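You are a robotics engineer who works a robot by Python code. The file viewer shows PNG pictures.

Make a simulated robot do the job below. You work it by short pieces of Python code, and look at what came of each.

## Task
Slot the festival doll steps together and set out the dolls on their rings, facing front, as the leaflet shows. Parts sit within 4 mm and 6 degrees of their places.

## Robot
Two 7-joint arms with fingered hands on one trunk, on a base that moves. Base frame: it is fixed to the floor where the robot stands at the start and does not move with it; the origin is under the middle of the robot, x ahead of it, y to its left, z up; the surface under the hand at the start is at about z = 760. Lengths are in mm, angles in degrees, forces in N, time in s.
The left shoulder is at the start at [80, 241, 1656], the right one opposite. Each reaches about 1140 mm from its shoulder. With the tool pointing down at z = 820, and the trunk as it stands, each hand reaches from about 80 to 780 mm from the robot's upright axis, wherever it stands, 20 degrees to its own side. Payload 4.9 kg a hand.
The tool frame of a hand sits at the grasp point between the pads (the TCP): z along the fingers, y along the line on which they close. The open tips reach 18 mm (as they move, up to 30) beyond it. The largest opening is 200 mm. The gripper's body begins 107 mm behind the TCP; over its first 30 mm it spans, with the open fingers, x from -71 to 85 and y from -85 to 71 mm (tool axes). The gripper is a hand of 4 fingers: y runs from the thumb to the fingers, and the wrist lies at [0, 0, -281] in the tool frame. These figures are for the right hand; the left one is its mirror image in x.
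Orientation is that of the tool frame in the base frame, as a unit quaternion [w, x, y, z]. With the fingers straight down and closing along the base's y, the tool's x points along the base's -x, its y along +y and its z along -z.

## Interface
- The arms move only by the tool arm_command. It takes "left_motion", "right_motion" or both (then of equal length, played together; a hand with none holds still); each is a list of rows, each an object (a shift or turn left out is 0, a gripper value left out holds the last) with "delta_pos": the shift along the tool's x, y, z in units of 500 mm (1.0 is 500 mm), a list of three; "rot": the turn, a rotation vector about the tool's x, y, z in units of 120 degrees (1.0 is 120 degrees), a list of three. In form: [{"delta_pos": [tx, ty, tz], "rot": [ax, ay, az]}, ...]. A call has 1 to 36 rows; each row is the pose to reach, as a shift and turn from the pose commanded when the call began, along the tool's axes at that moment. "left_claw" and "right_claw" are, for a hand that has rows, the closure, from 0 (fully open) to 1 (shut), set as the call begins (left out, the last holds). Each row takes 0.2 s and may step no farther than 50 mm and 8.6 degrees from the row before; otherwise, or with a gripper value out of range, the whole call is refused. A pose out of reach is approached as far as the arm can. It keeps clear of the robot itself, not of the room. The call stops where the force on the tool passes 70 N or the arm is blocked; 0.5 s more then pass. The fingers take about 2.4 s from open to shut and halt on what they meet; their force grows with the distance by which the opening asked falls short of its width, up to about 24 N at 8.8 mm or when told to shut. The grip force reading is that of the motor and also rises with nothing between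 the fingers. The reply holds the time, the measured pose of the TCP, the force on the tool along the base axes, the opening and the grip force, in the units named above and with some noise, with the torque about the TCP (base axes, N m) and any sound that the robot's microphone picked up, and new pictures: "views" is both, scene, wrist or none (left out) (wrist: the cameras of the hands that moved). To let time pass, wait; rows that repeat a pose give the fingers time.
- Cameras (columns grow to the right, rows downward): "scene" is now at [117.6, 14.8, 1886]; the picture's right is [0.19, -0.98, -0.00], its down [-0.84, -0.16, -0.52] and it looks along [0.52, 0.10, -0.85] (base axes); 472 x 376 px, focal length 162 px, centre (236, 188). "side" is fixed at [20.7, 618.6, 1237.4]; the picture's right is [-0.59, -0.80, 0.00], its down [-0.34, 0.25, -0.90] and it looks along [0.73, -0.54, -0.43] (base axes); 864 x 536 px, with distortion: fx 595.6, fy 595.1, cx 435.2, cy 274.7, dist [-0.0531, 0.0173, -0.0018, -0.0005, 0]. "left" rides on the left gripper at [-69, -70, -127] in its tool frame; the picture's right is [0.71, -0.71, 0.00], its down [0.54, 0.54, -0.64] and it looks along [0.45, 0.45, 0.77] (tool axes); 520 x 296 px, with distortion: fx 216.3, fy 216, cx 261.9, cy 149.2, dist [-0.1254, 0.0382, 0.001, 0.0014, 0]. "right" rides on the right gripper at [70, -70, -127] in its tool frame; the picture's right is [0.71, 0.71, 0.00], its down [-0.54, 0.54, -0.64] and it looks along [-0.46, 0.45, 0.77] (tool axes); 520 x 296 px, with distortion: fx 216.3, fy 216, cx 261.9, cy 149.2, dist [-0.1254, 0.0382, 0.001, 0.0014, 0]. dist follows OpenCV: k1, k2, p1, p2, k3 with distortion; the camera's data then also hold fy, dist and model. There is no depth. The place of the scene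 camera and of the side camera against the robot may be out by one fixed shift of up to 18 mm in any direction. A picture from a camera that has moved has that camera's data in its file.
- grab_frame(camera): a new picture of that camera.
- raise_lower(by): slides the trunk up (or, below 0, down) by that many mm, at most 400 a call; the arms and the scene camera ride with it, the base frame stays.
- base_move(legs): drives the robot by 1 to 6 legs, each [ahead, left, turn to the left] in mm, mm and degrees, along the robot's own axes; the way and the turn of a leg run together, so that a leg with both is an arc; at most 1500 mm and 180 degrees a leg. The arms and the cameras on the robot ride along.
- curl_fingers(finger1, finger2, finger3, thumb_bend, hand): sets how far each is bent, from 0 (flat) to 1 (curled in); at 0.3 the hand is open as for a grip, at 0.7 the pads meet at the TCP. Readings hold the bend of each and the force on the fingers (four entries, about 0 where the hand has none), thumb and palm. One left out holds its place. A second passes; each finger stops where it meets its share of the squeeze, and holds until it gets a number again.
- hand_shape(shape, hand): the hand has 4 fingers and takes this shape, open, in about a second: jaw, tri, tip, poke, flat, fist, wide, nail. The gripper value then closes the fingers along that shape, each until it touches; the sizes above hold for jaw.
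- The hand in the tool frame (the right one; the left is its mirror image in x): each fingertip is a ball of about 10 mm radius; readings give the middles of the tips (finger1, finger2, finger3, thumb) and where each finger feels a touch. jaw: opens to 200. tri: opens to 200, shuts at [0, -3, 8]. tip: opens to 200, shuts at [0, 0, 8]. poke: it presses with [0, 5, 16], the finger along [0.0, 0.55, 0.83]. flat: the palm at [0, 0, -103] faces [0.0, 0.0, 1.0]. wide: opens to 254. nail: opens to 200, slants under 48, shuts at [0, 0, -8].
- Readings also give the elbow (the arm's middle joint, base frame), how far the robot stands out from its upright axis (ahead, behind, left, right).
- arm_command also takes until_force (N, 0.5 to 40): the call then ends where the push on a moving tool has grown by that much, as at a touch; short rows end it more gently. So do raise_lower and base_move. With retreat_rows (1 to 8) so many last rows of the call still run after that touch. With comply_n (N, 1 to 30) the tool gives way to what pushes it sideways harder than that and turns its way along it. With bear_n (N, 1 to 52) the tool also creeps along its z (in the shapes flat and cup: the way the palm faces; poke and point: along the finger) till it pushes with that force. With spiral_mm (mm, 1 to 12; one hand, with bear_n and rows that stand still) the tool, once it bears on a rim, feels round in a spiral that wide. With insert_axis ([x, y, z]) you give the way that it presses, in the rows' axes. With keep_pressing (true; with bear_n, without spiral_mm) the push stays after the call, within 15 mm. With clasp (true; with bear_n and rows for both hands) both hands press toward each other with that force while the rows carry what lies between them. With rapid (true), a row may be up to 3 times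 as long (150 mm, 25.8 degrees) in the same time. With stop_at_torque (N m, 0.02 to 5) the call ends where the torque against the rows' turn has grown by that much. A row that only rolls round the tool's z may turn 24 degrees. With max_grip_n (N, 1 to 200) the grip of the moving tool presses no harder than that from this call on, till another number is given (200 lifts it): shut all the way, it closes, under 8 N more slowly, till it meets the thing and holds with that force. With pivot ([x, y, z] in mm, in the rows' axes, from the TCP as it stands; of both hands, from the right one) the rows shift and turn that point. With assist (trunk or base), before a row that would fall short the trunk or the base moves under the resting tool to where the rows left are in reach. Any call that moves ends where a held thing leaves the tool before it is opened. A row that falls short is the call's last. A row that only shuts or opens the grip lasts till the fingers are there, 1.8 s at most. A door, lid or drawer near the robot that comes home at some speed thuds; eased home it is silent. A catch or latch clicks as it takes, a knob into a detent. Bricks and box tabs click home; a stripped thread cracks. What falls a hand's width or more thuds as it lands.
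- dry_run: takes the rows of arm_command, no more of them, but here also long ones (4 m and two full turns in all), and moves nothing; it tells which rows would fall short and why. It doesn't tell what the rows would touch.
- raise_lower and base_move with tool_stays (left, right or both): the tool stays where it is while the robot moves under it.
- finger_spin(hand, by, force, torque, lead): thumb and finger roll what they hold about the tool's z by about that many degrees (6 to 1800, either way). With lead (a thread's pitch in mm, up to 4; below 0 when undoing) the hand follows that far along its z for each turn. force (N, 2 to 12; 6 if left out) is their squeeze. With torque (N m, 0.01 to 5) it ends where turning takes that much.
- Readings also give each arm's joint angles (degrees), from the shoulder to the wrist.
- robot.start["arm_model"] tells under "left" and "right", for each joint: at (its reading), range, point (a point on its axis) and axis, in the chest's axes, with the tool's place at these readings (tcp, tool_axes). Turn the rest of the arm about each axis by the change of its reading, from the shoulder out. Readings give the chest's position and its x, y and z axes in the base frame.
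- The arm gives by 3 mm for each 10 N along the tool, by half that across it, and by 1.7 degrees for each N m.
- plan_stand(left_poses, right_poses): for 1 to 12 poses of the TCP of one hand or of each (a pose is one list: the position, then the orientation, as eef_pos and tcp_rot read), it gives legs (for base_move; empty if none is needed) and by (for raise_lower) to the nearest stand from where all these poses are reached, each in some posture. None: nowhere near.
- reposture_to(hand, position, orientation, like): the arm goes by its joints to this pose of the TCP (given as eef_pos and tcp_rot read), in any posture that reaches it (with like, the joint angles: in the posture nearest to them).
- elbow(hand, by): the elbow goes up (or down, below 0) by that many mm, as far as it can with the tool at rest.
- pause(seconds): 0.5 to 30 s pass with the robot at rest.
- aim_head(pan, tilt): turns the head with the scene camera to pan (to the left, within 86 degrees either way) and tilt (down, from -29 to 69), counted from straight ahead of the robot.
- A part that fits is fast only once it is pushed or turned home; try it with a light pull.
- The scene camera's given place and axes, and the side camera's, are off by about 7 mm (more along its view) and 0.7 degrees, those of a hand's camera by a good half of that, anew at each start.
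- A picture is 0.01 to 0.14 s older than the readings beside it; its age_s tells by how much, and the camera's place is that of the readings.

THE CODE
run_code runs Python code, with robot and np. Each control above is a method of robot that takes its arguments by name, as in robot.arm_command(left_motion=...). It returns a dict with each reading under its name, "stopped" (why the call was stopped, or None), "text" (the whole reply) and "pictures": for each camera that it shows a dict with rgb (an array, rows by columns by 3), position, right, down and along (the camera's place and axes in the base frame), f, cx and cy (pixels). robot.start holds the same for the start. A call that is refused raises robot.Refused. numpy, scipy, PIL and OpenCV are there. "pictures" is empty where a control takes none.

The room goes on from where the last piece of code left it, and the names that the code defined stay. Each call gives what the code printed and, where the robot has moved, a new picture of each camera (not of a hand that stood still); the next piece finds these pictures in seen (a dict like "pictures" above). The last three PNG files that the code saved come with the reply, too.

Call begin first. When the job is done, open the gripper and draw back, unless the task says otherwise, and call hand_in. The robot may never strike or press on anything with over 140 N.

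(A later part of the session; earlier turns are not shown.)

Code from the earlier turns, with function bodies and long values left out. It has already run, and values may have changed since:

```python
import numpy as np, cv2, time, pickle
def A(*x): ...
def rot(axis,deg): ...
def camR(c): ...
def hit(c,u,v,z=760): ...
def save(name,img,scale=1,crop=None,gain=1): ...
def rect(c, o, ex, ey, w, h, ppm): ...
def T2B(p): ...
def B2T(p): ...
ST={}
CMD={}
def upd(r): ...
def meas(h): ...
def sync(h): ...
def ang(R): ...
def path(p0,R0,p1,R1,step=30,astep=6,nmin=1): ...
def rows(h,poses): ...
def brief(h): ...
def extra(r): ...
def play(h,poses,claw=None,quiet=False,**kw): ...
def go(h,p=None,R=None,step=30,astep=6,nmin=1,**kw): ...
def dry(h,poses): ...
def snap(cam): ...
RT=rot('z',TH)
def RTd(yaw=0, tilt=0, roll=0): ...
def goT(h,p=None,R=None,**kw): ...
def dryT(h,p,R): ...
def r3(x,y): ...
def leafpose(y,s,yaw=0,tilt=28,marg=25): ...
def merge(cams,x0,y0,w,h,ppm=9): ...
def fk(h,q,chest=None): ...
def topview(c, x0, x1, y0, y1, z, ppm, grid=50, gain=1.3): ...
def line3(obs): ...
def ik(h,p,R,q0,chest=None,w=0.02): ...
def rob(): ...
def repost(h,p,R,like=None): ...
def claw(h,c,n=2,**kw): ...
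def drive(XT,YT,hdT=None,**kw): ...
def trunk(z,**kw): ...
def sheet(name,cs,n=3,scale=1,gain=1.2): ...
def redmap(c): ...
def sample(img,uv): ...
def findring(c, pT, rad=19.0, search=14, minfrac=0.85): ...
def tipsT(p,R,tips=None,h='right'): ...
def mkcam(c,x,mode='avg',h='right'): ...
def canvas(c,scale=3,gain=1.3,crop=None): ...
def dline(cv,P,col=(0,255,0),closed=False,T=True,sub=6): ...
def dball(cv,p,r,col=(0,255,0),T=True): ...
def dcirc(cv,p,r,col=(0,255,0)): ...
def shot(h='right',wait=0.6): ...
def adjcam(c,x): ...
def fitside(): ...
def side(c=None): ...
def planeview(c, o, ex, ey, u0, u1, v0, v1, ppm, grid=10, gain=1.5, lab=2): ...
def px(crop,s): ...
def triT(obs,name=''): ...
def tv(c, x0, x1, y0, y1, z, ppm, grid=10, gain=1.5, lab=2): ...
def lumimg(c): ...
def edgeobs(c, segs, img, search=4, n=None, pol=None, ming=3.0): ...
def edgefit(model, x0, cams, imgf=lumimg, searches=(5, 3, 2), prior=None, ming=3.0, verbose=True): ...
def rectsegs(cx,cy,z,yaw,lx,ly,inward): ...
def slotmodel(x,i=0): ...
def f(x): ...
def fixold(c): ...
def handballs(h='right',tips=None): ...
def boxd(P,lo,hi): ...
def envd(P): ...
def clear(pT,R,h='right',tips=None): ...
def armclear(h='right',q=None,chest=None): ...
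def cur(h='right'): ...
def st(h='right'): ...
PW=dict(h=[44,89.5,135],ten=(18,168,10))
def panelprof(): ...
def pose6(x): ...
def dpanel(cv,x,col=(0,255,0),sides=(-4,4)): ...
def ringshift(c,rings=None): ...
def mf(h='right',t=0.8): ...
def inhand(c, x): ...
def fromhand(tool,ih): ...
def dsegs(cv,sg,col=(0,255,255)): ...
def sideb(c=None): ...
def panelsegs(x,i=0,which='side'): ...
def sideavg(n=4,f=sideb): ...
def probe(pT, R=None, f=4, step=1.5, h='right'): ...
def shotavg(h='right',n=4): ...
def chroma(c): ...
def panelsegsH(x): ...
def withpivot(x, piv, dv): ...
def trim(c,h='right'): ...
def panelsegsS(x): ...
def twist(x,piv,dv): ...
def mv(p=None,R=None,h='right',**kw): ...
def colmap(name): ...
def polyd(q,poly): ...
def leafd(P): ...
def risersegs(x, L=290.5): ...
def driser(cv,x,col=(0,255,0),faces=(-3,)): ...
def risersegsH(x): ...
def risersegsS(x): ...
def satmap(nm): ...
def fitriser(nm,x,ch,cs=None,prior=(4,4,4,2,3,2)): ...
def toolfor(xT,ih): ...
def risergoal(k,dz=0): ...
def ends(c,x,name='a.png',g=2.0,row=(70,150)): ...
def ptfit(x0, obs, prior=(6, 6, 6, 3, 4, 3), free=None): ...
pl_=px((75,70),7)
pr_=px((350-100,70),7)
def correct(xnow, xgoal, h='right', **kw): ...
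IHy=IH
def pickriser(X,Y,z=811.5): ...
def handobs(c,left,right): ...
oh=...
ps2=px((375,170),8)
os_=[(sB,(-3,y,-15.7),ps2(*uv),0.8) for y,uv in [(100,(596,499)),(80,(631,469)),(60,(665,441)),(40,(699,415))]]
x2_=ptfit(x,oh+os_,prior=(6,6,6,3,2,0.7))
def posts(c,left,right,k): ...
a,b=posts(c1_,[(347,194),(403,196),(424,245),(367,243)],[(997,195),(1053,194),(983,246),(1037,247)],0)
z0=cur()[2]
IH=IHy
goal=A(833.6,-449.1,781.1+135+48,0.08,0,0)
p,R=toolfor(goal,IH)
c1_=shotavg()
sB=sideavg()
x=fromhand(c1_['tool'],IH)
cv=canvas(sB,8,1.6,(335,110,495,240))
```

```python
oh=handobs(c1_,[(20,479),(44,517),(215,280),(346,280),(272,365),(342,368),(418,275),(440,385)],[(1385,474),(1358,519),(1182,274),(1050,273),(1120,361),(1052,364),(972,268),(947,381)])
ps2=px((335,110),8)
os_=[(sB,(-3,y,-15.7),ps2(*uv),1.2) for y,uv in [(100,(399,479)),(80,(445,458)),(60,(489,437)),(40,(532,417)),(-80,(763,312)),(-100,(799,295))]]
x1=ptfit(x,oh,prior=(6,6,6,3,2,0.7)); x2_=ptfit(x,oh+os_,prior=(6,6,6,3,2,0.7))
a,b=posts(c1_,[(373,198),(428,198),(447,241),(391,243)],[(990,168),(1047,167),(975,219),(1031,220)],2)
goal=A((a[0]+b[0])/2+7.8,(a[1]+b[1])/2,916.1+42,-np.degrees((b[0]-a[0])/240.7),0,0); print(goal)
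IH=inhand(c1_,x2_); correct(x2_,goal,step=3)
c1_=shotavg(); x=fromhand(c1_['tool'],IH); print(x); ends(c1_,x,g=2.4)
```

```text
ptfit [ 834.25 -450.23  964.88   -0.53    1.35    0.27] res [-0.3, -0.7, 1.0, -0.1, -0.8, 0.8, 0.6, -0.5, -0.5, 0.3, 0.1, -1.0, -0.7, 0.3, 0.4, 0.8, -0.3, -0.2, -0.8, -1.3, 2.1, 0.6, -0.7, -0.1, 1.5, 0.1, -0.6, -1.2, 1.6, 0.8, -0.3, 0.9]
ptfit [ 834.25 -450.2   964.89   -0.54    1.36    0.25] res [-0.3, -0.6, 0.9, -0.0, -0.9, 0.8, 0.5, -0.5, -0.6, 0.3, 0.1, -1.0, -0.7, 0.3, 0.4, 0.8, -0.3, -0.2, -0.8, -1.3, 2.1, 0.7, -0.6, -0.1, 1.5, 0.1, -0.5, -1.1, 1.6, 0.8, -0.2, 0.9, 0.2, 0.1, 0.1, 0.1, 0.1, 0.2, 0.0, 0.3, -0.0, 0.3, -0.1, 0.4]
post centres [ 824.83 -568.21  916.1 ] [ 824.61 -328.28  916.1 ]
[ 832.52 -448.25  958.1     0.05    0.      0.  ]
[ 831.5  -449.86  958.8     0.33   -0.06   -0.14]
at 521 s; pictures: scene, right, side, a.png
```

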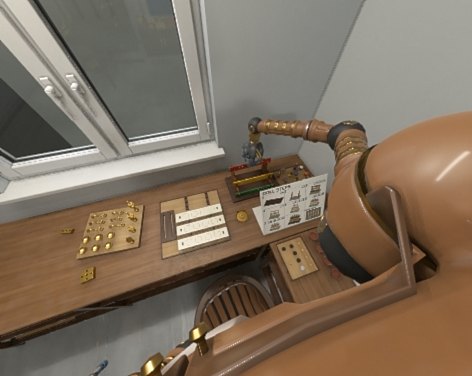

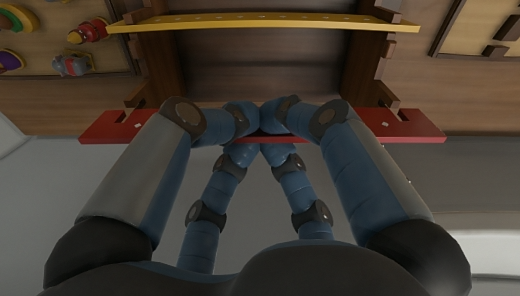

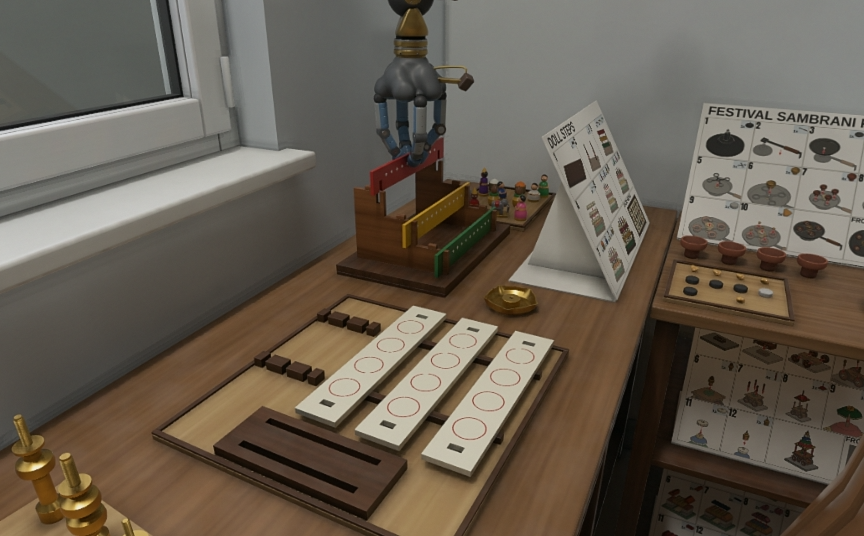

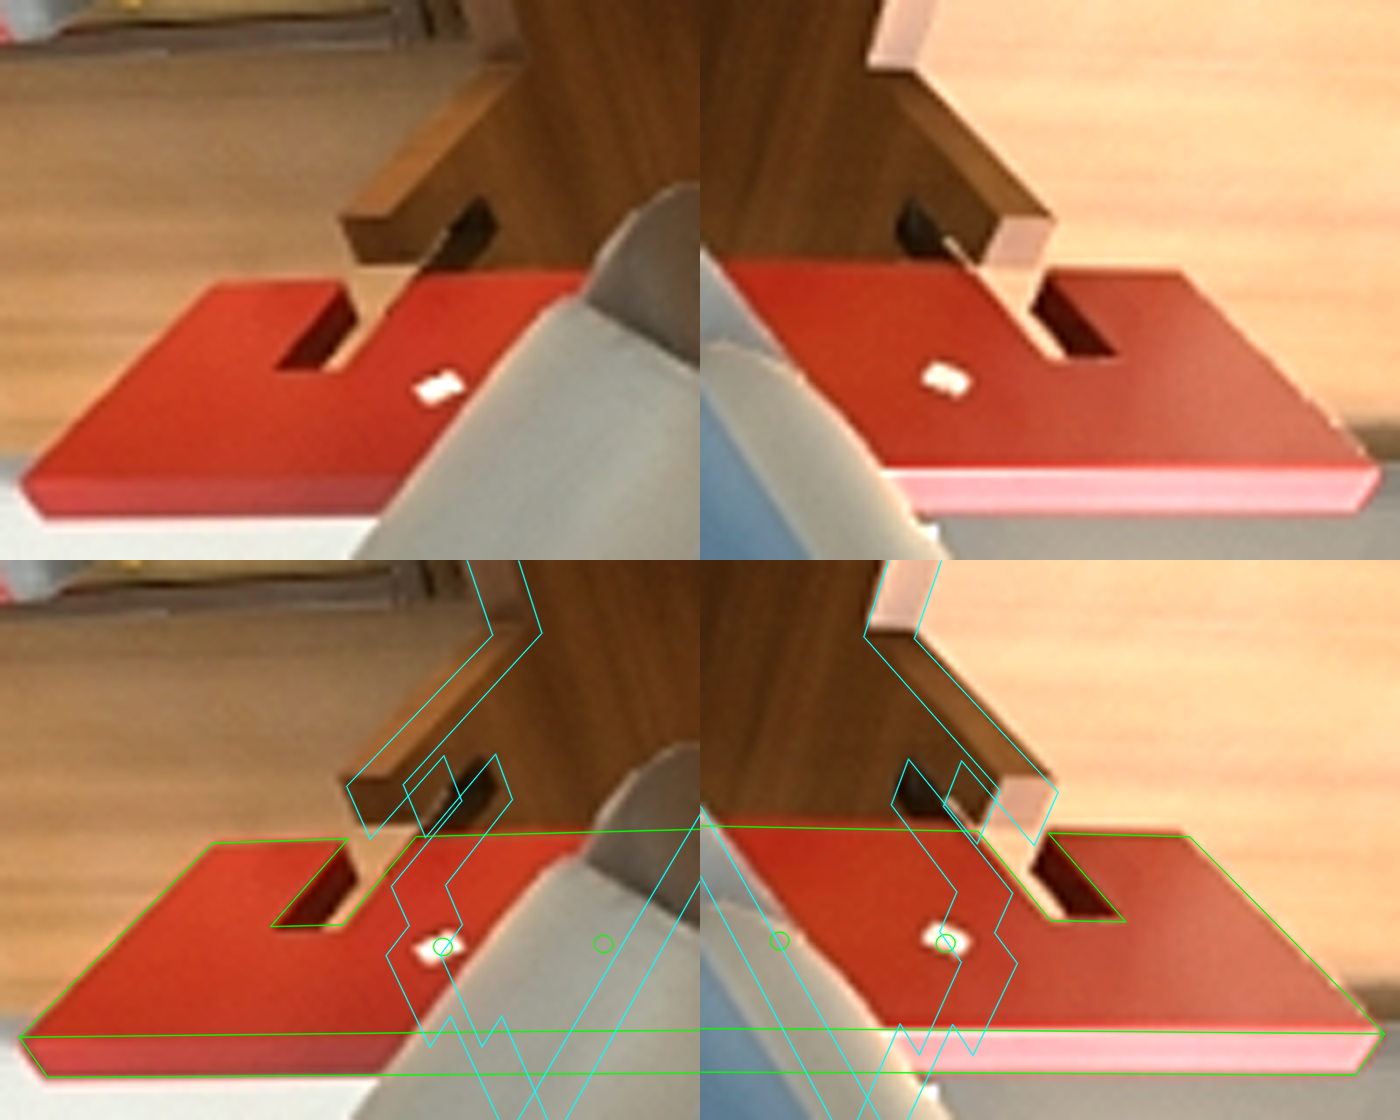

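```python
mv(cur()+A(0,0,0),rot('z',-0.42)@CMD['right'][1]); mf(t=.5)
z0=cur()[2]
h_=probe(cur()+A(0,0,-47),f=3,step=1.5); print('sunk',z0-cur()[2],mf())
c1_=shotavg(); sB=sideavg(); x=fromhand(c1_['tool'],IH); print(x)
ends(c1_,x)
cv=canvas(sB,8,1.6,(335,130,505,290)); driser(cv,risergoal(2)); save('b.png',cv['im'])
```

```text
probe HIT [ 832.35 -449.82  923.8 ] F [0.49 1.55 1.  ] tq [-0.19  0.   -0.01] []
sunk 30.22697323278146 [0.78 0.39 1.26]
[ 831.75 -450.32  929.92   -0.29   -0.06   -0.14]
at 529 s; pictures: scene, right, side, a.png, b.png
```

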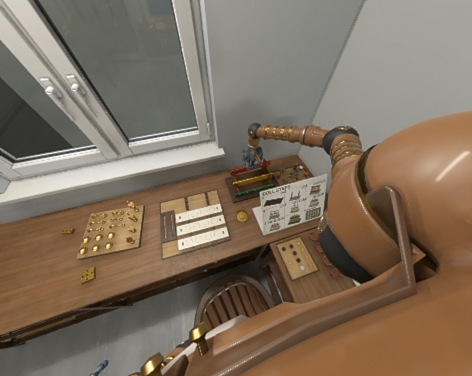

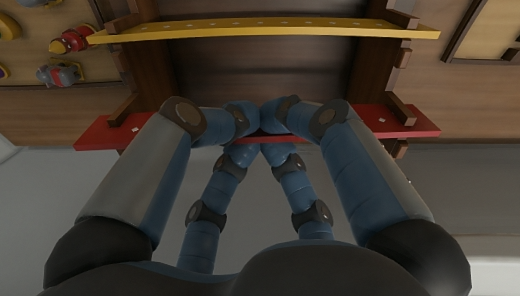

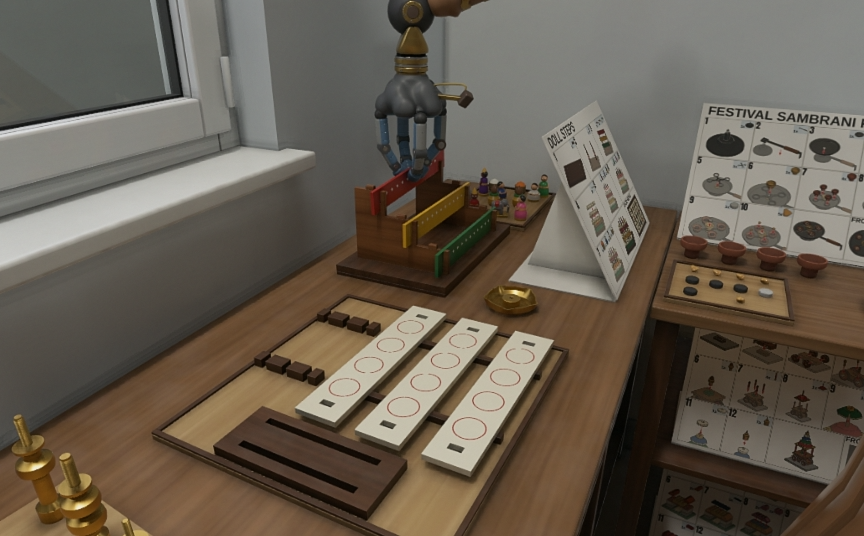

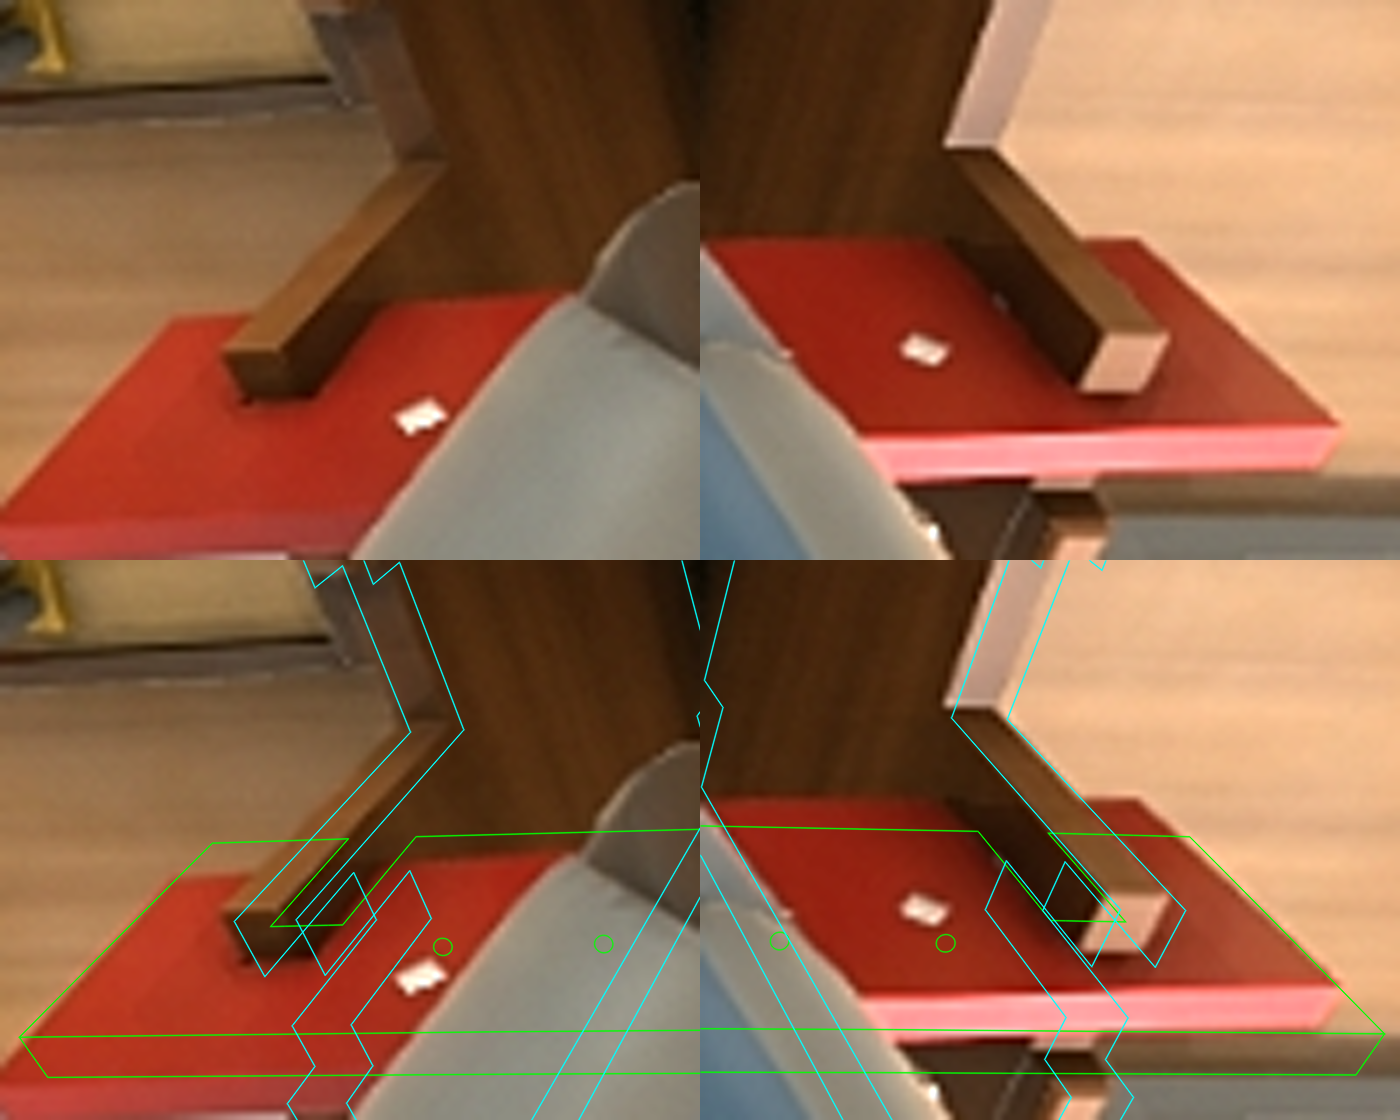

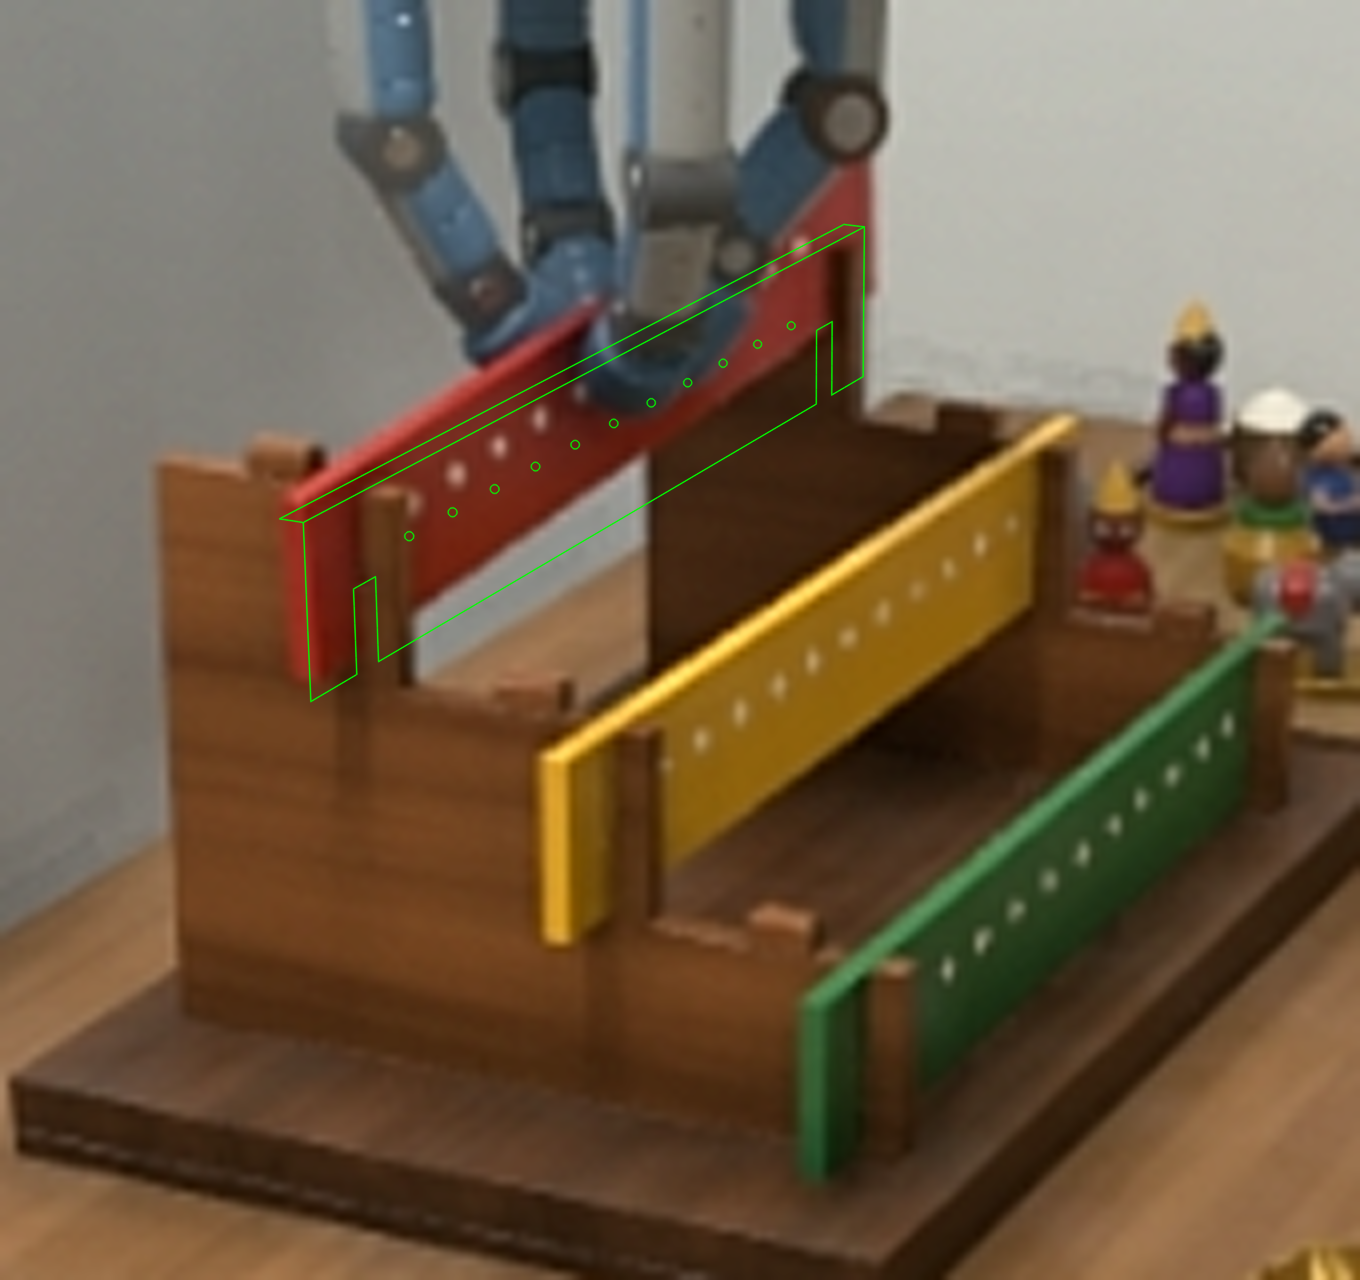

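```python
mv(cur()+A(-0.7,0,0),rot('z',-0.33)@CMD['right'][1]); print(mf(t=.8),B2T(ST['right_ft_torque']))
c1_=shotavg(); ends(c1_,x,name='b.png')
z0=cur()[2]
h_=probe(cur()+A(0,0,-8),f=2.5,step=1); print('sunk',z0-cur()[2],mf(),B2T(ST['right_ft_torque']))
c1_=shotavg(); x=fromhand(c1_['tool'],IH); ends(c1_,x)
```

```text
[1.5  0.71 1.36] [-0.14 -0.03  0.  ]
probe HIT [ 831.99 -449.85  923.5 ] F [0.91 0.65 2.8 ] tq [-0.16 -0.    0.  ] []
sunk 0.2999999999999545 [-0.07  0.8   1.24] [-0.16  0.02 -0.01]
at 534 s; pictures: scene, side, b.png, a.png
```

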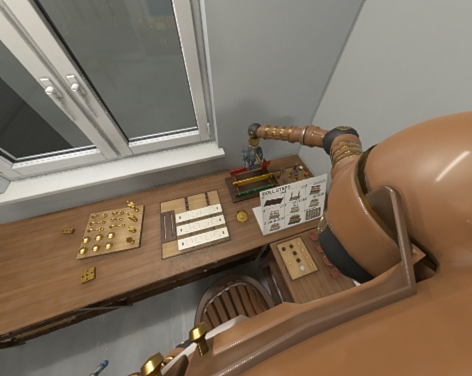

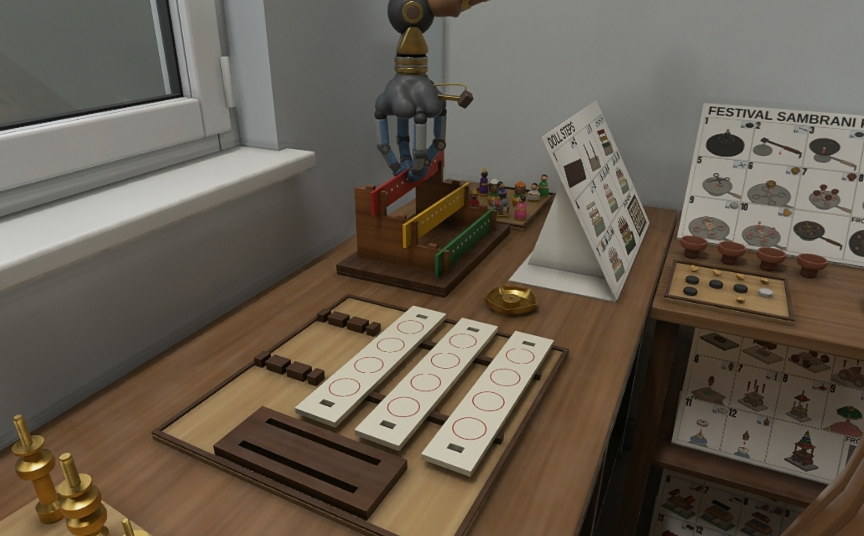

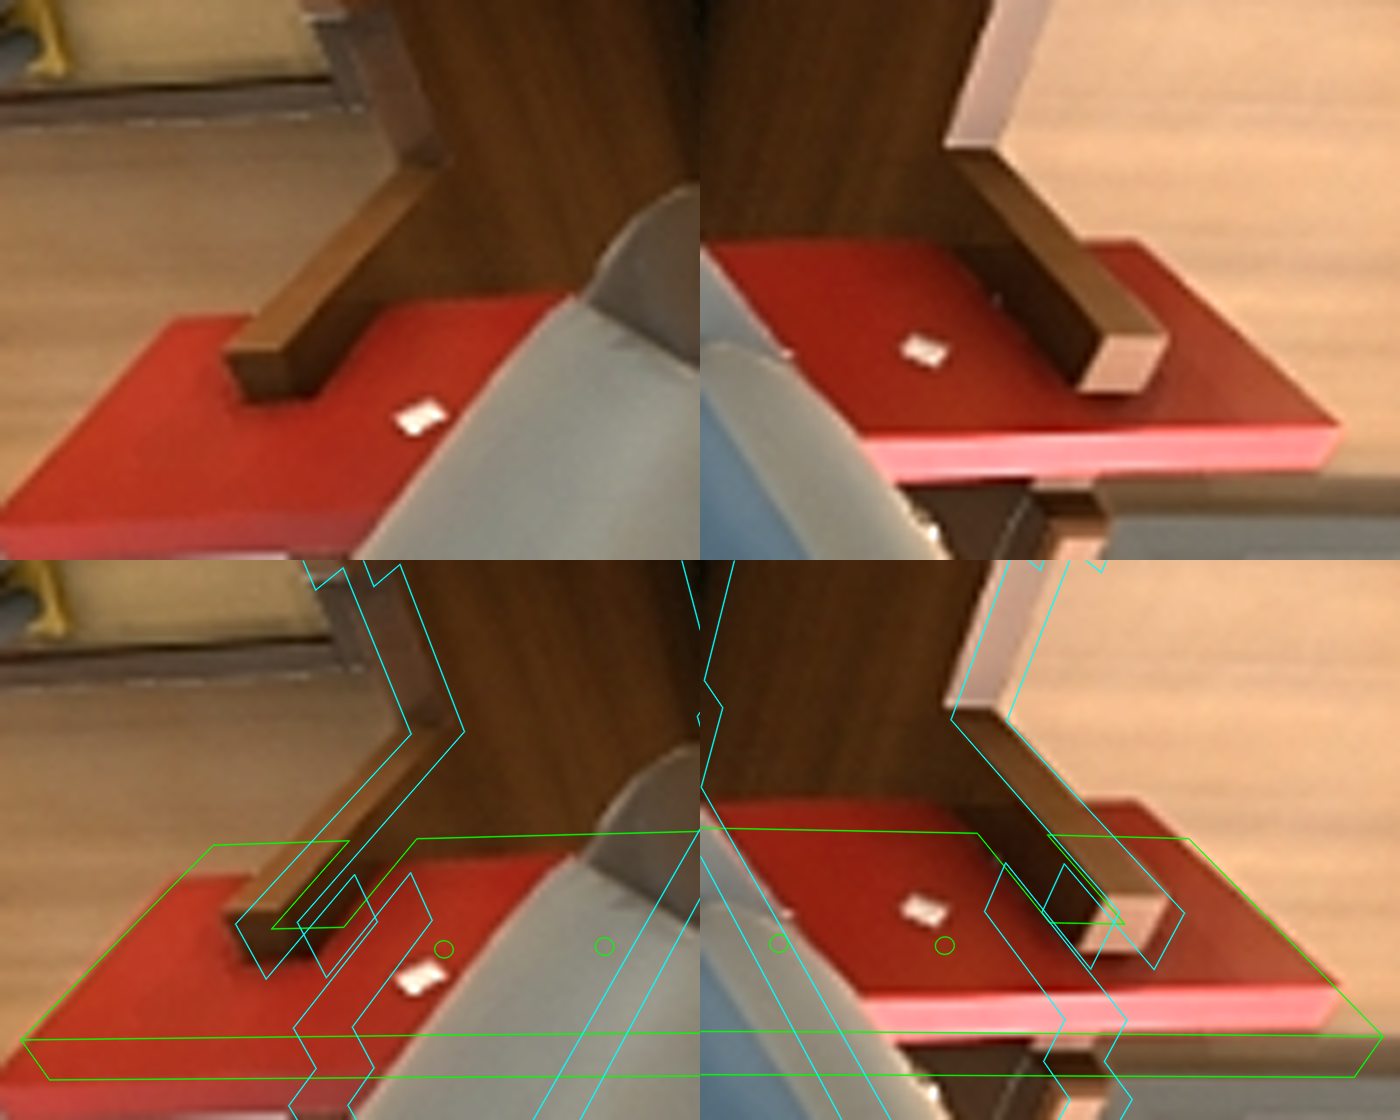

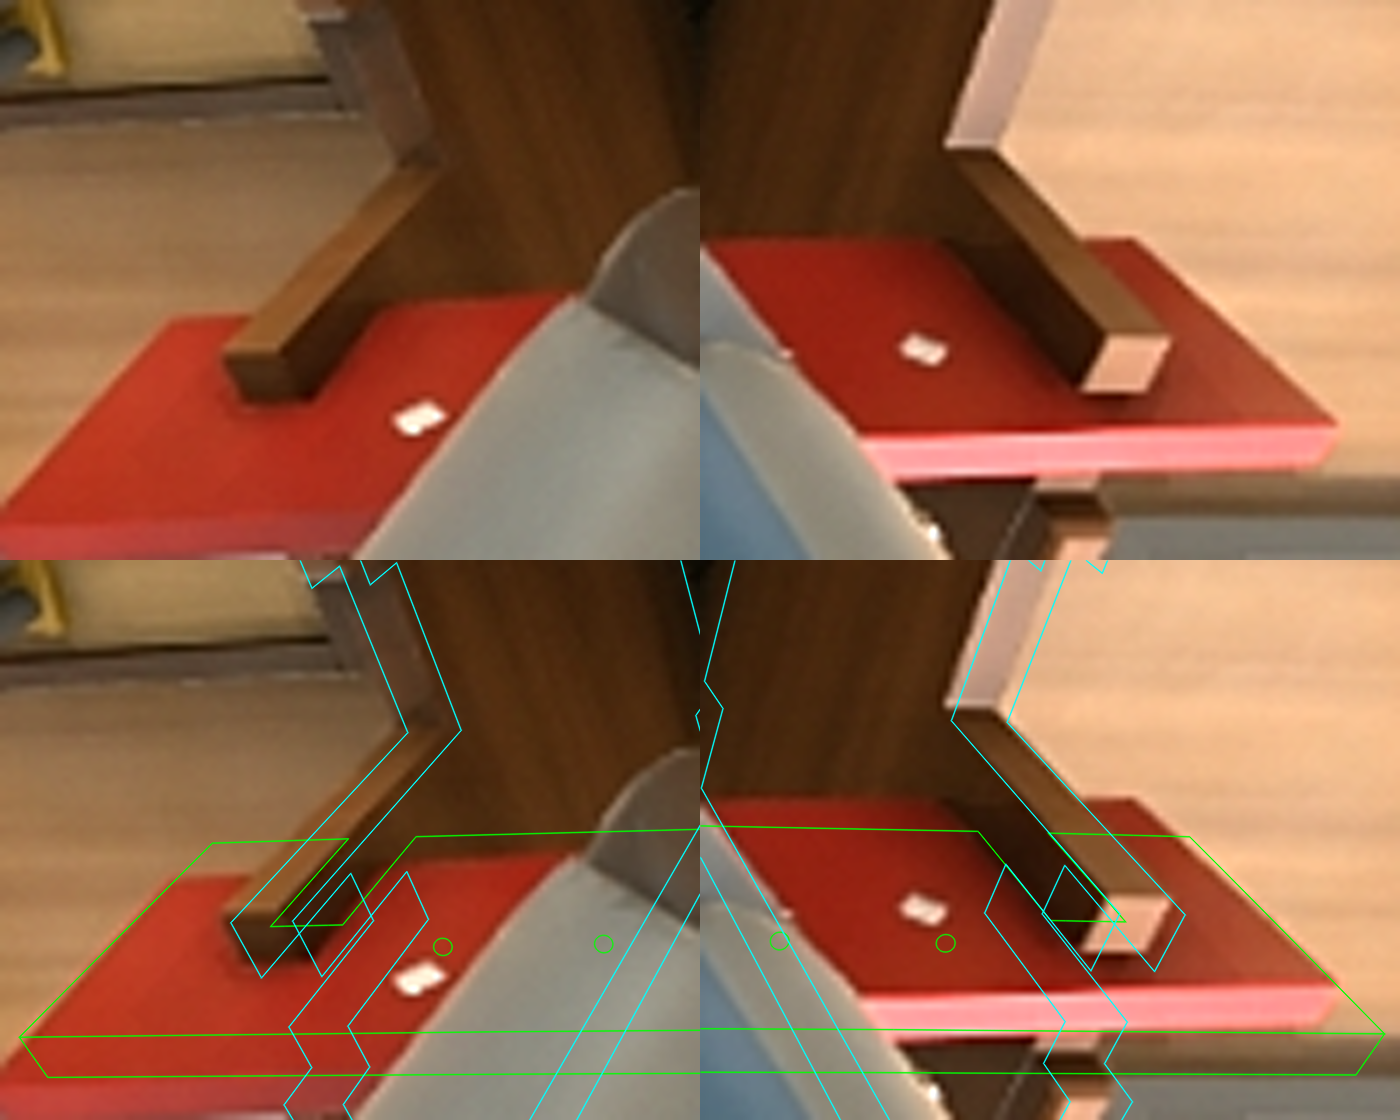

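```python
pv=A(832,-569.5,916); D=rot('x',3.7)
p=pv+D@(cur()-pv)+A(0.4,0,1.5)
mv(p,RT@D@RT.T@CMD['right'][1],step=2,astep=0.7); print(mf(t=.8),B2T(ST['right_ft_torque']),cur())
c1_=shotavg(); sB=sideavg(); x=fromhand(c1_['tool'],IH); ends(c1_,x)
cv=canvas(sB,8,1.6,(335,110,505,270)); driser(cv,risergoal(2,22.5)); save('b.png',cv['im'])
```

```text
[-0.61  0.07  0.67] [-0.11  0.    0.01] [ 832.42 -450.05  932.74]
at 537 s; pictures: scene, right, side, a.png, b.png
```

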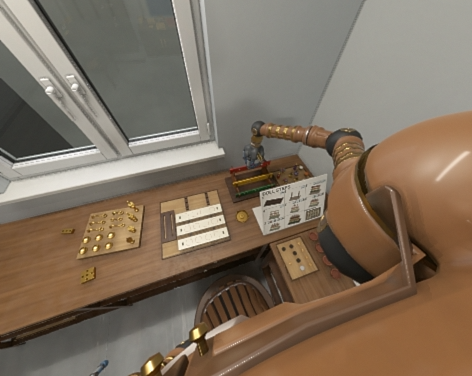

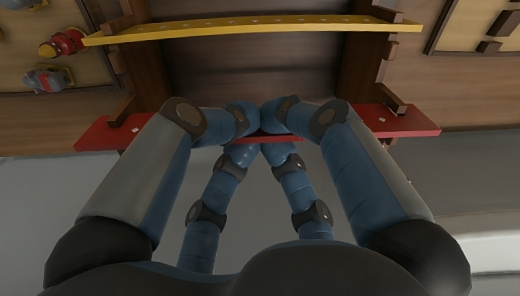

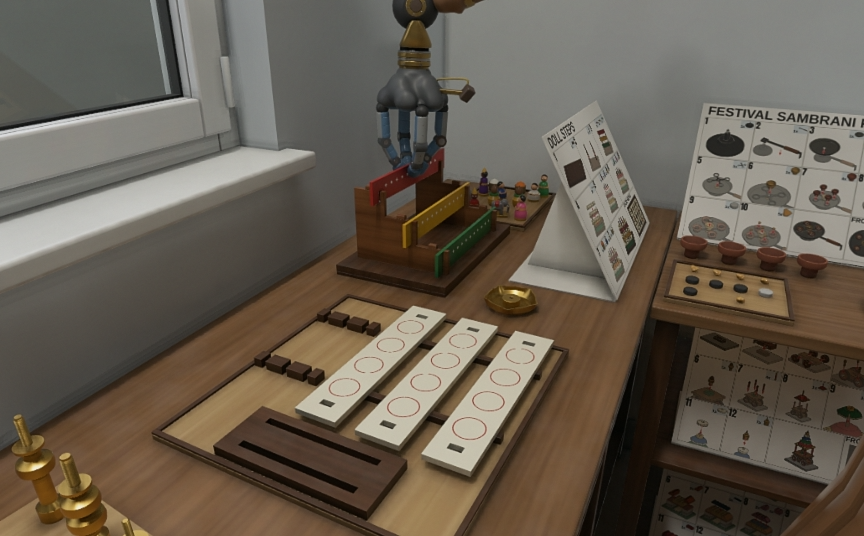

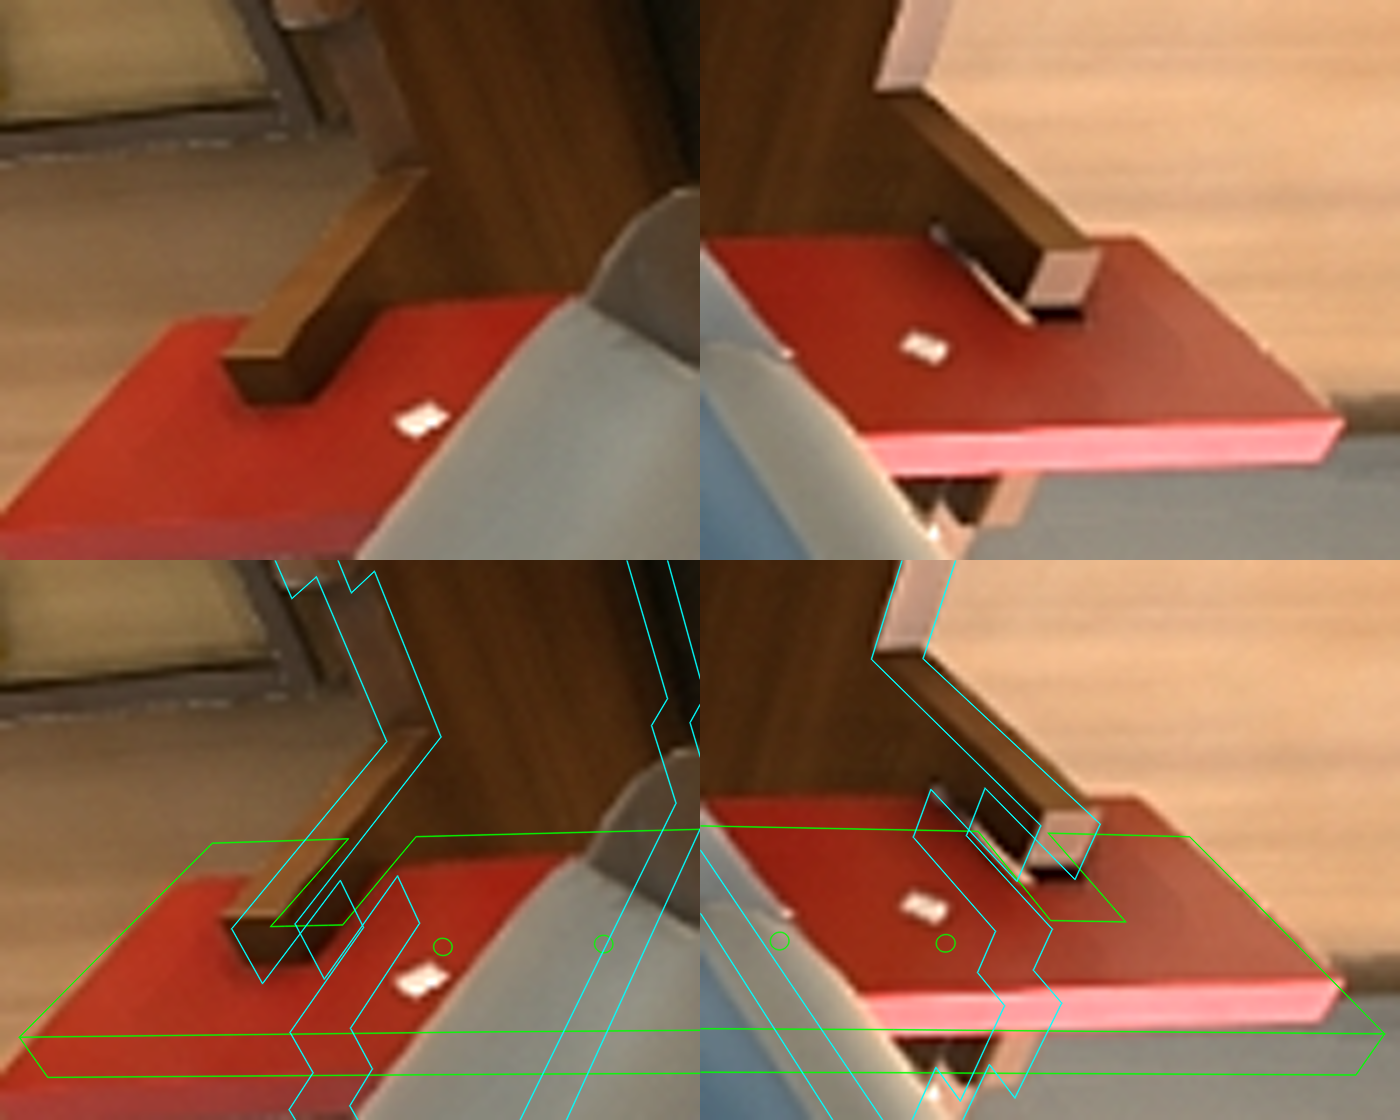

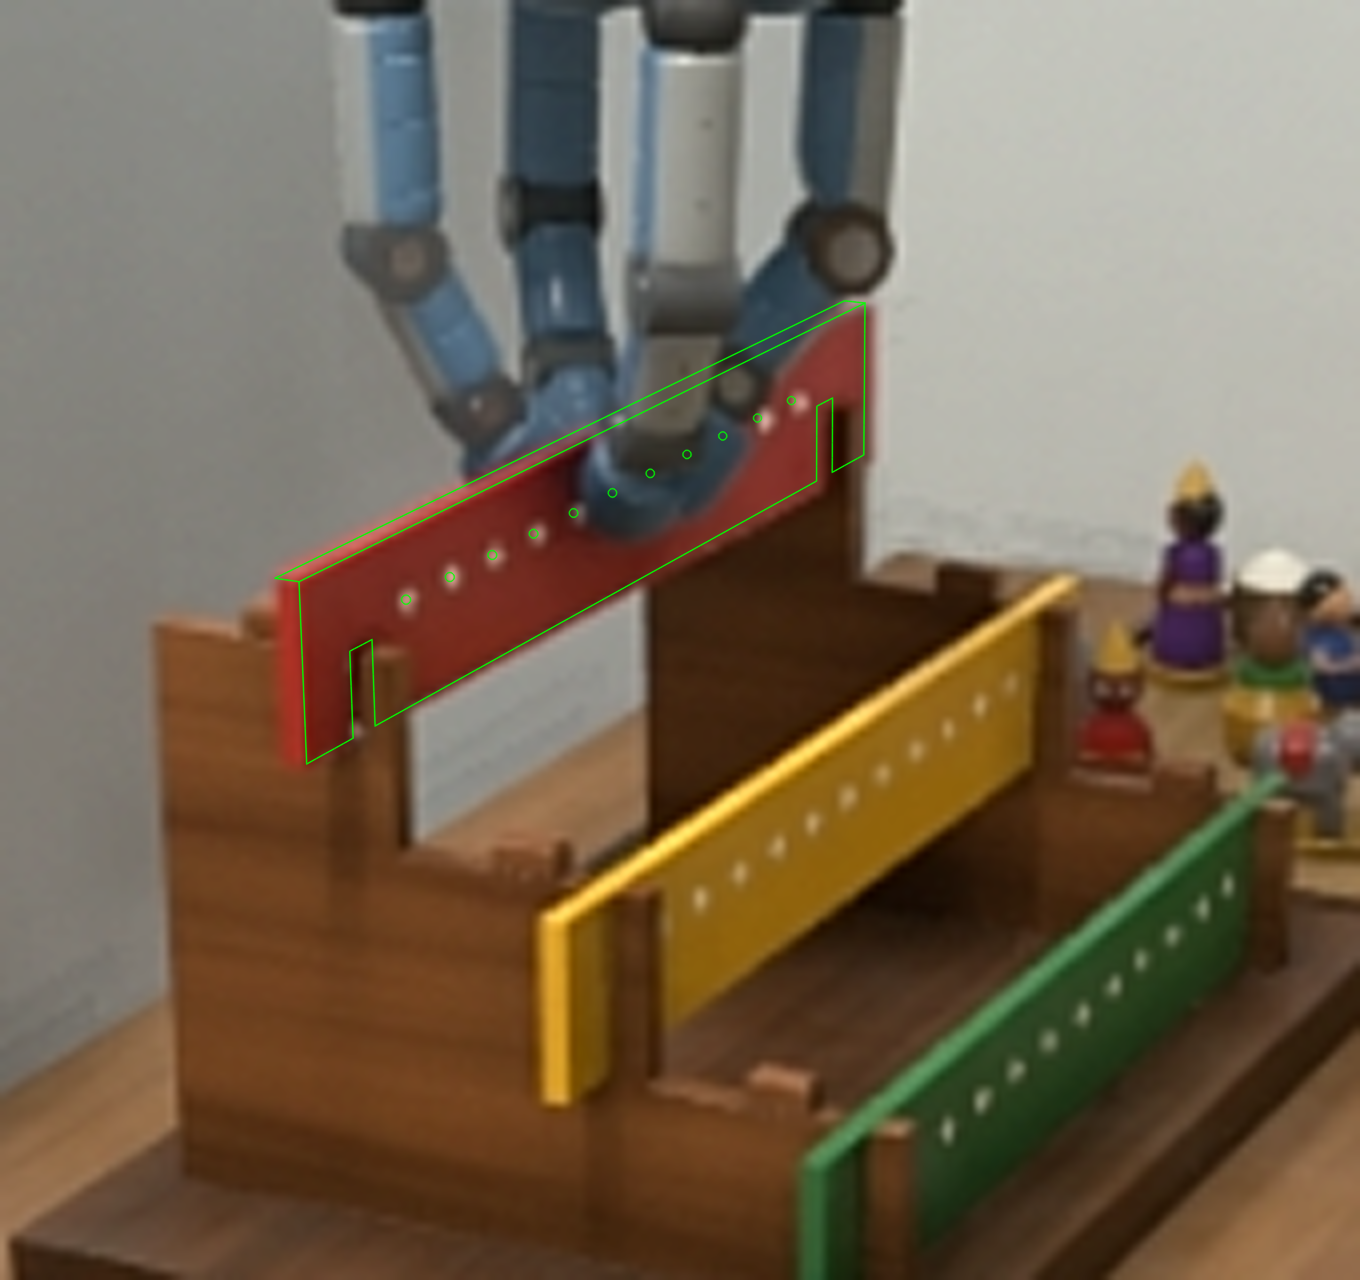

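```python
mv(cur()+A(0,0,3),step=1.5); print(mf(t=.6),B2T(ST['right_ft_torque']))
c1_=shotavg(); x=fromhand(c1_['tool'],IH); ends(c1_,x,name='b.png',g=2.4)
mv(cur()+A(1.0,0,0),rot('z',0.5)@CMD['right'][1]); print(mf(t=.6),B2T(ST['right_ft_torque']))
c1_=shotavg(); x=fromhand(c1_['tool'],IH); ends(c1_,x,g=2.4)
```

```text
[-0.06 -0.22 -0.4 ] [-0.05 -0.01  0.01]
[ 0.22 -0.04 -0.36] [-0.03 -0.03 -0.04]
at 541 s; pictures: scene, right, side, b.png, a.png
```

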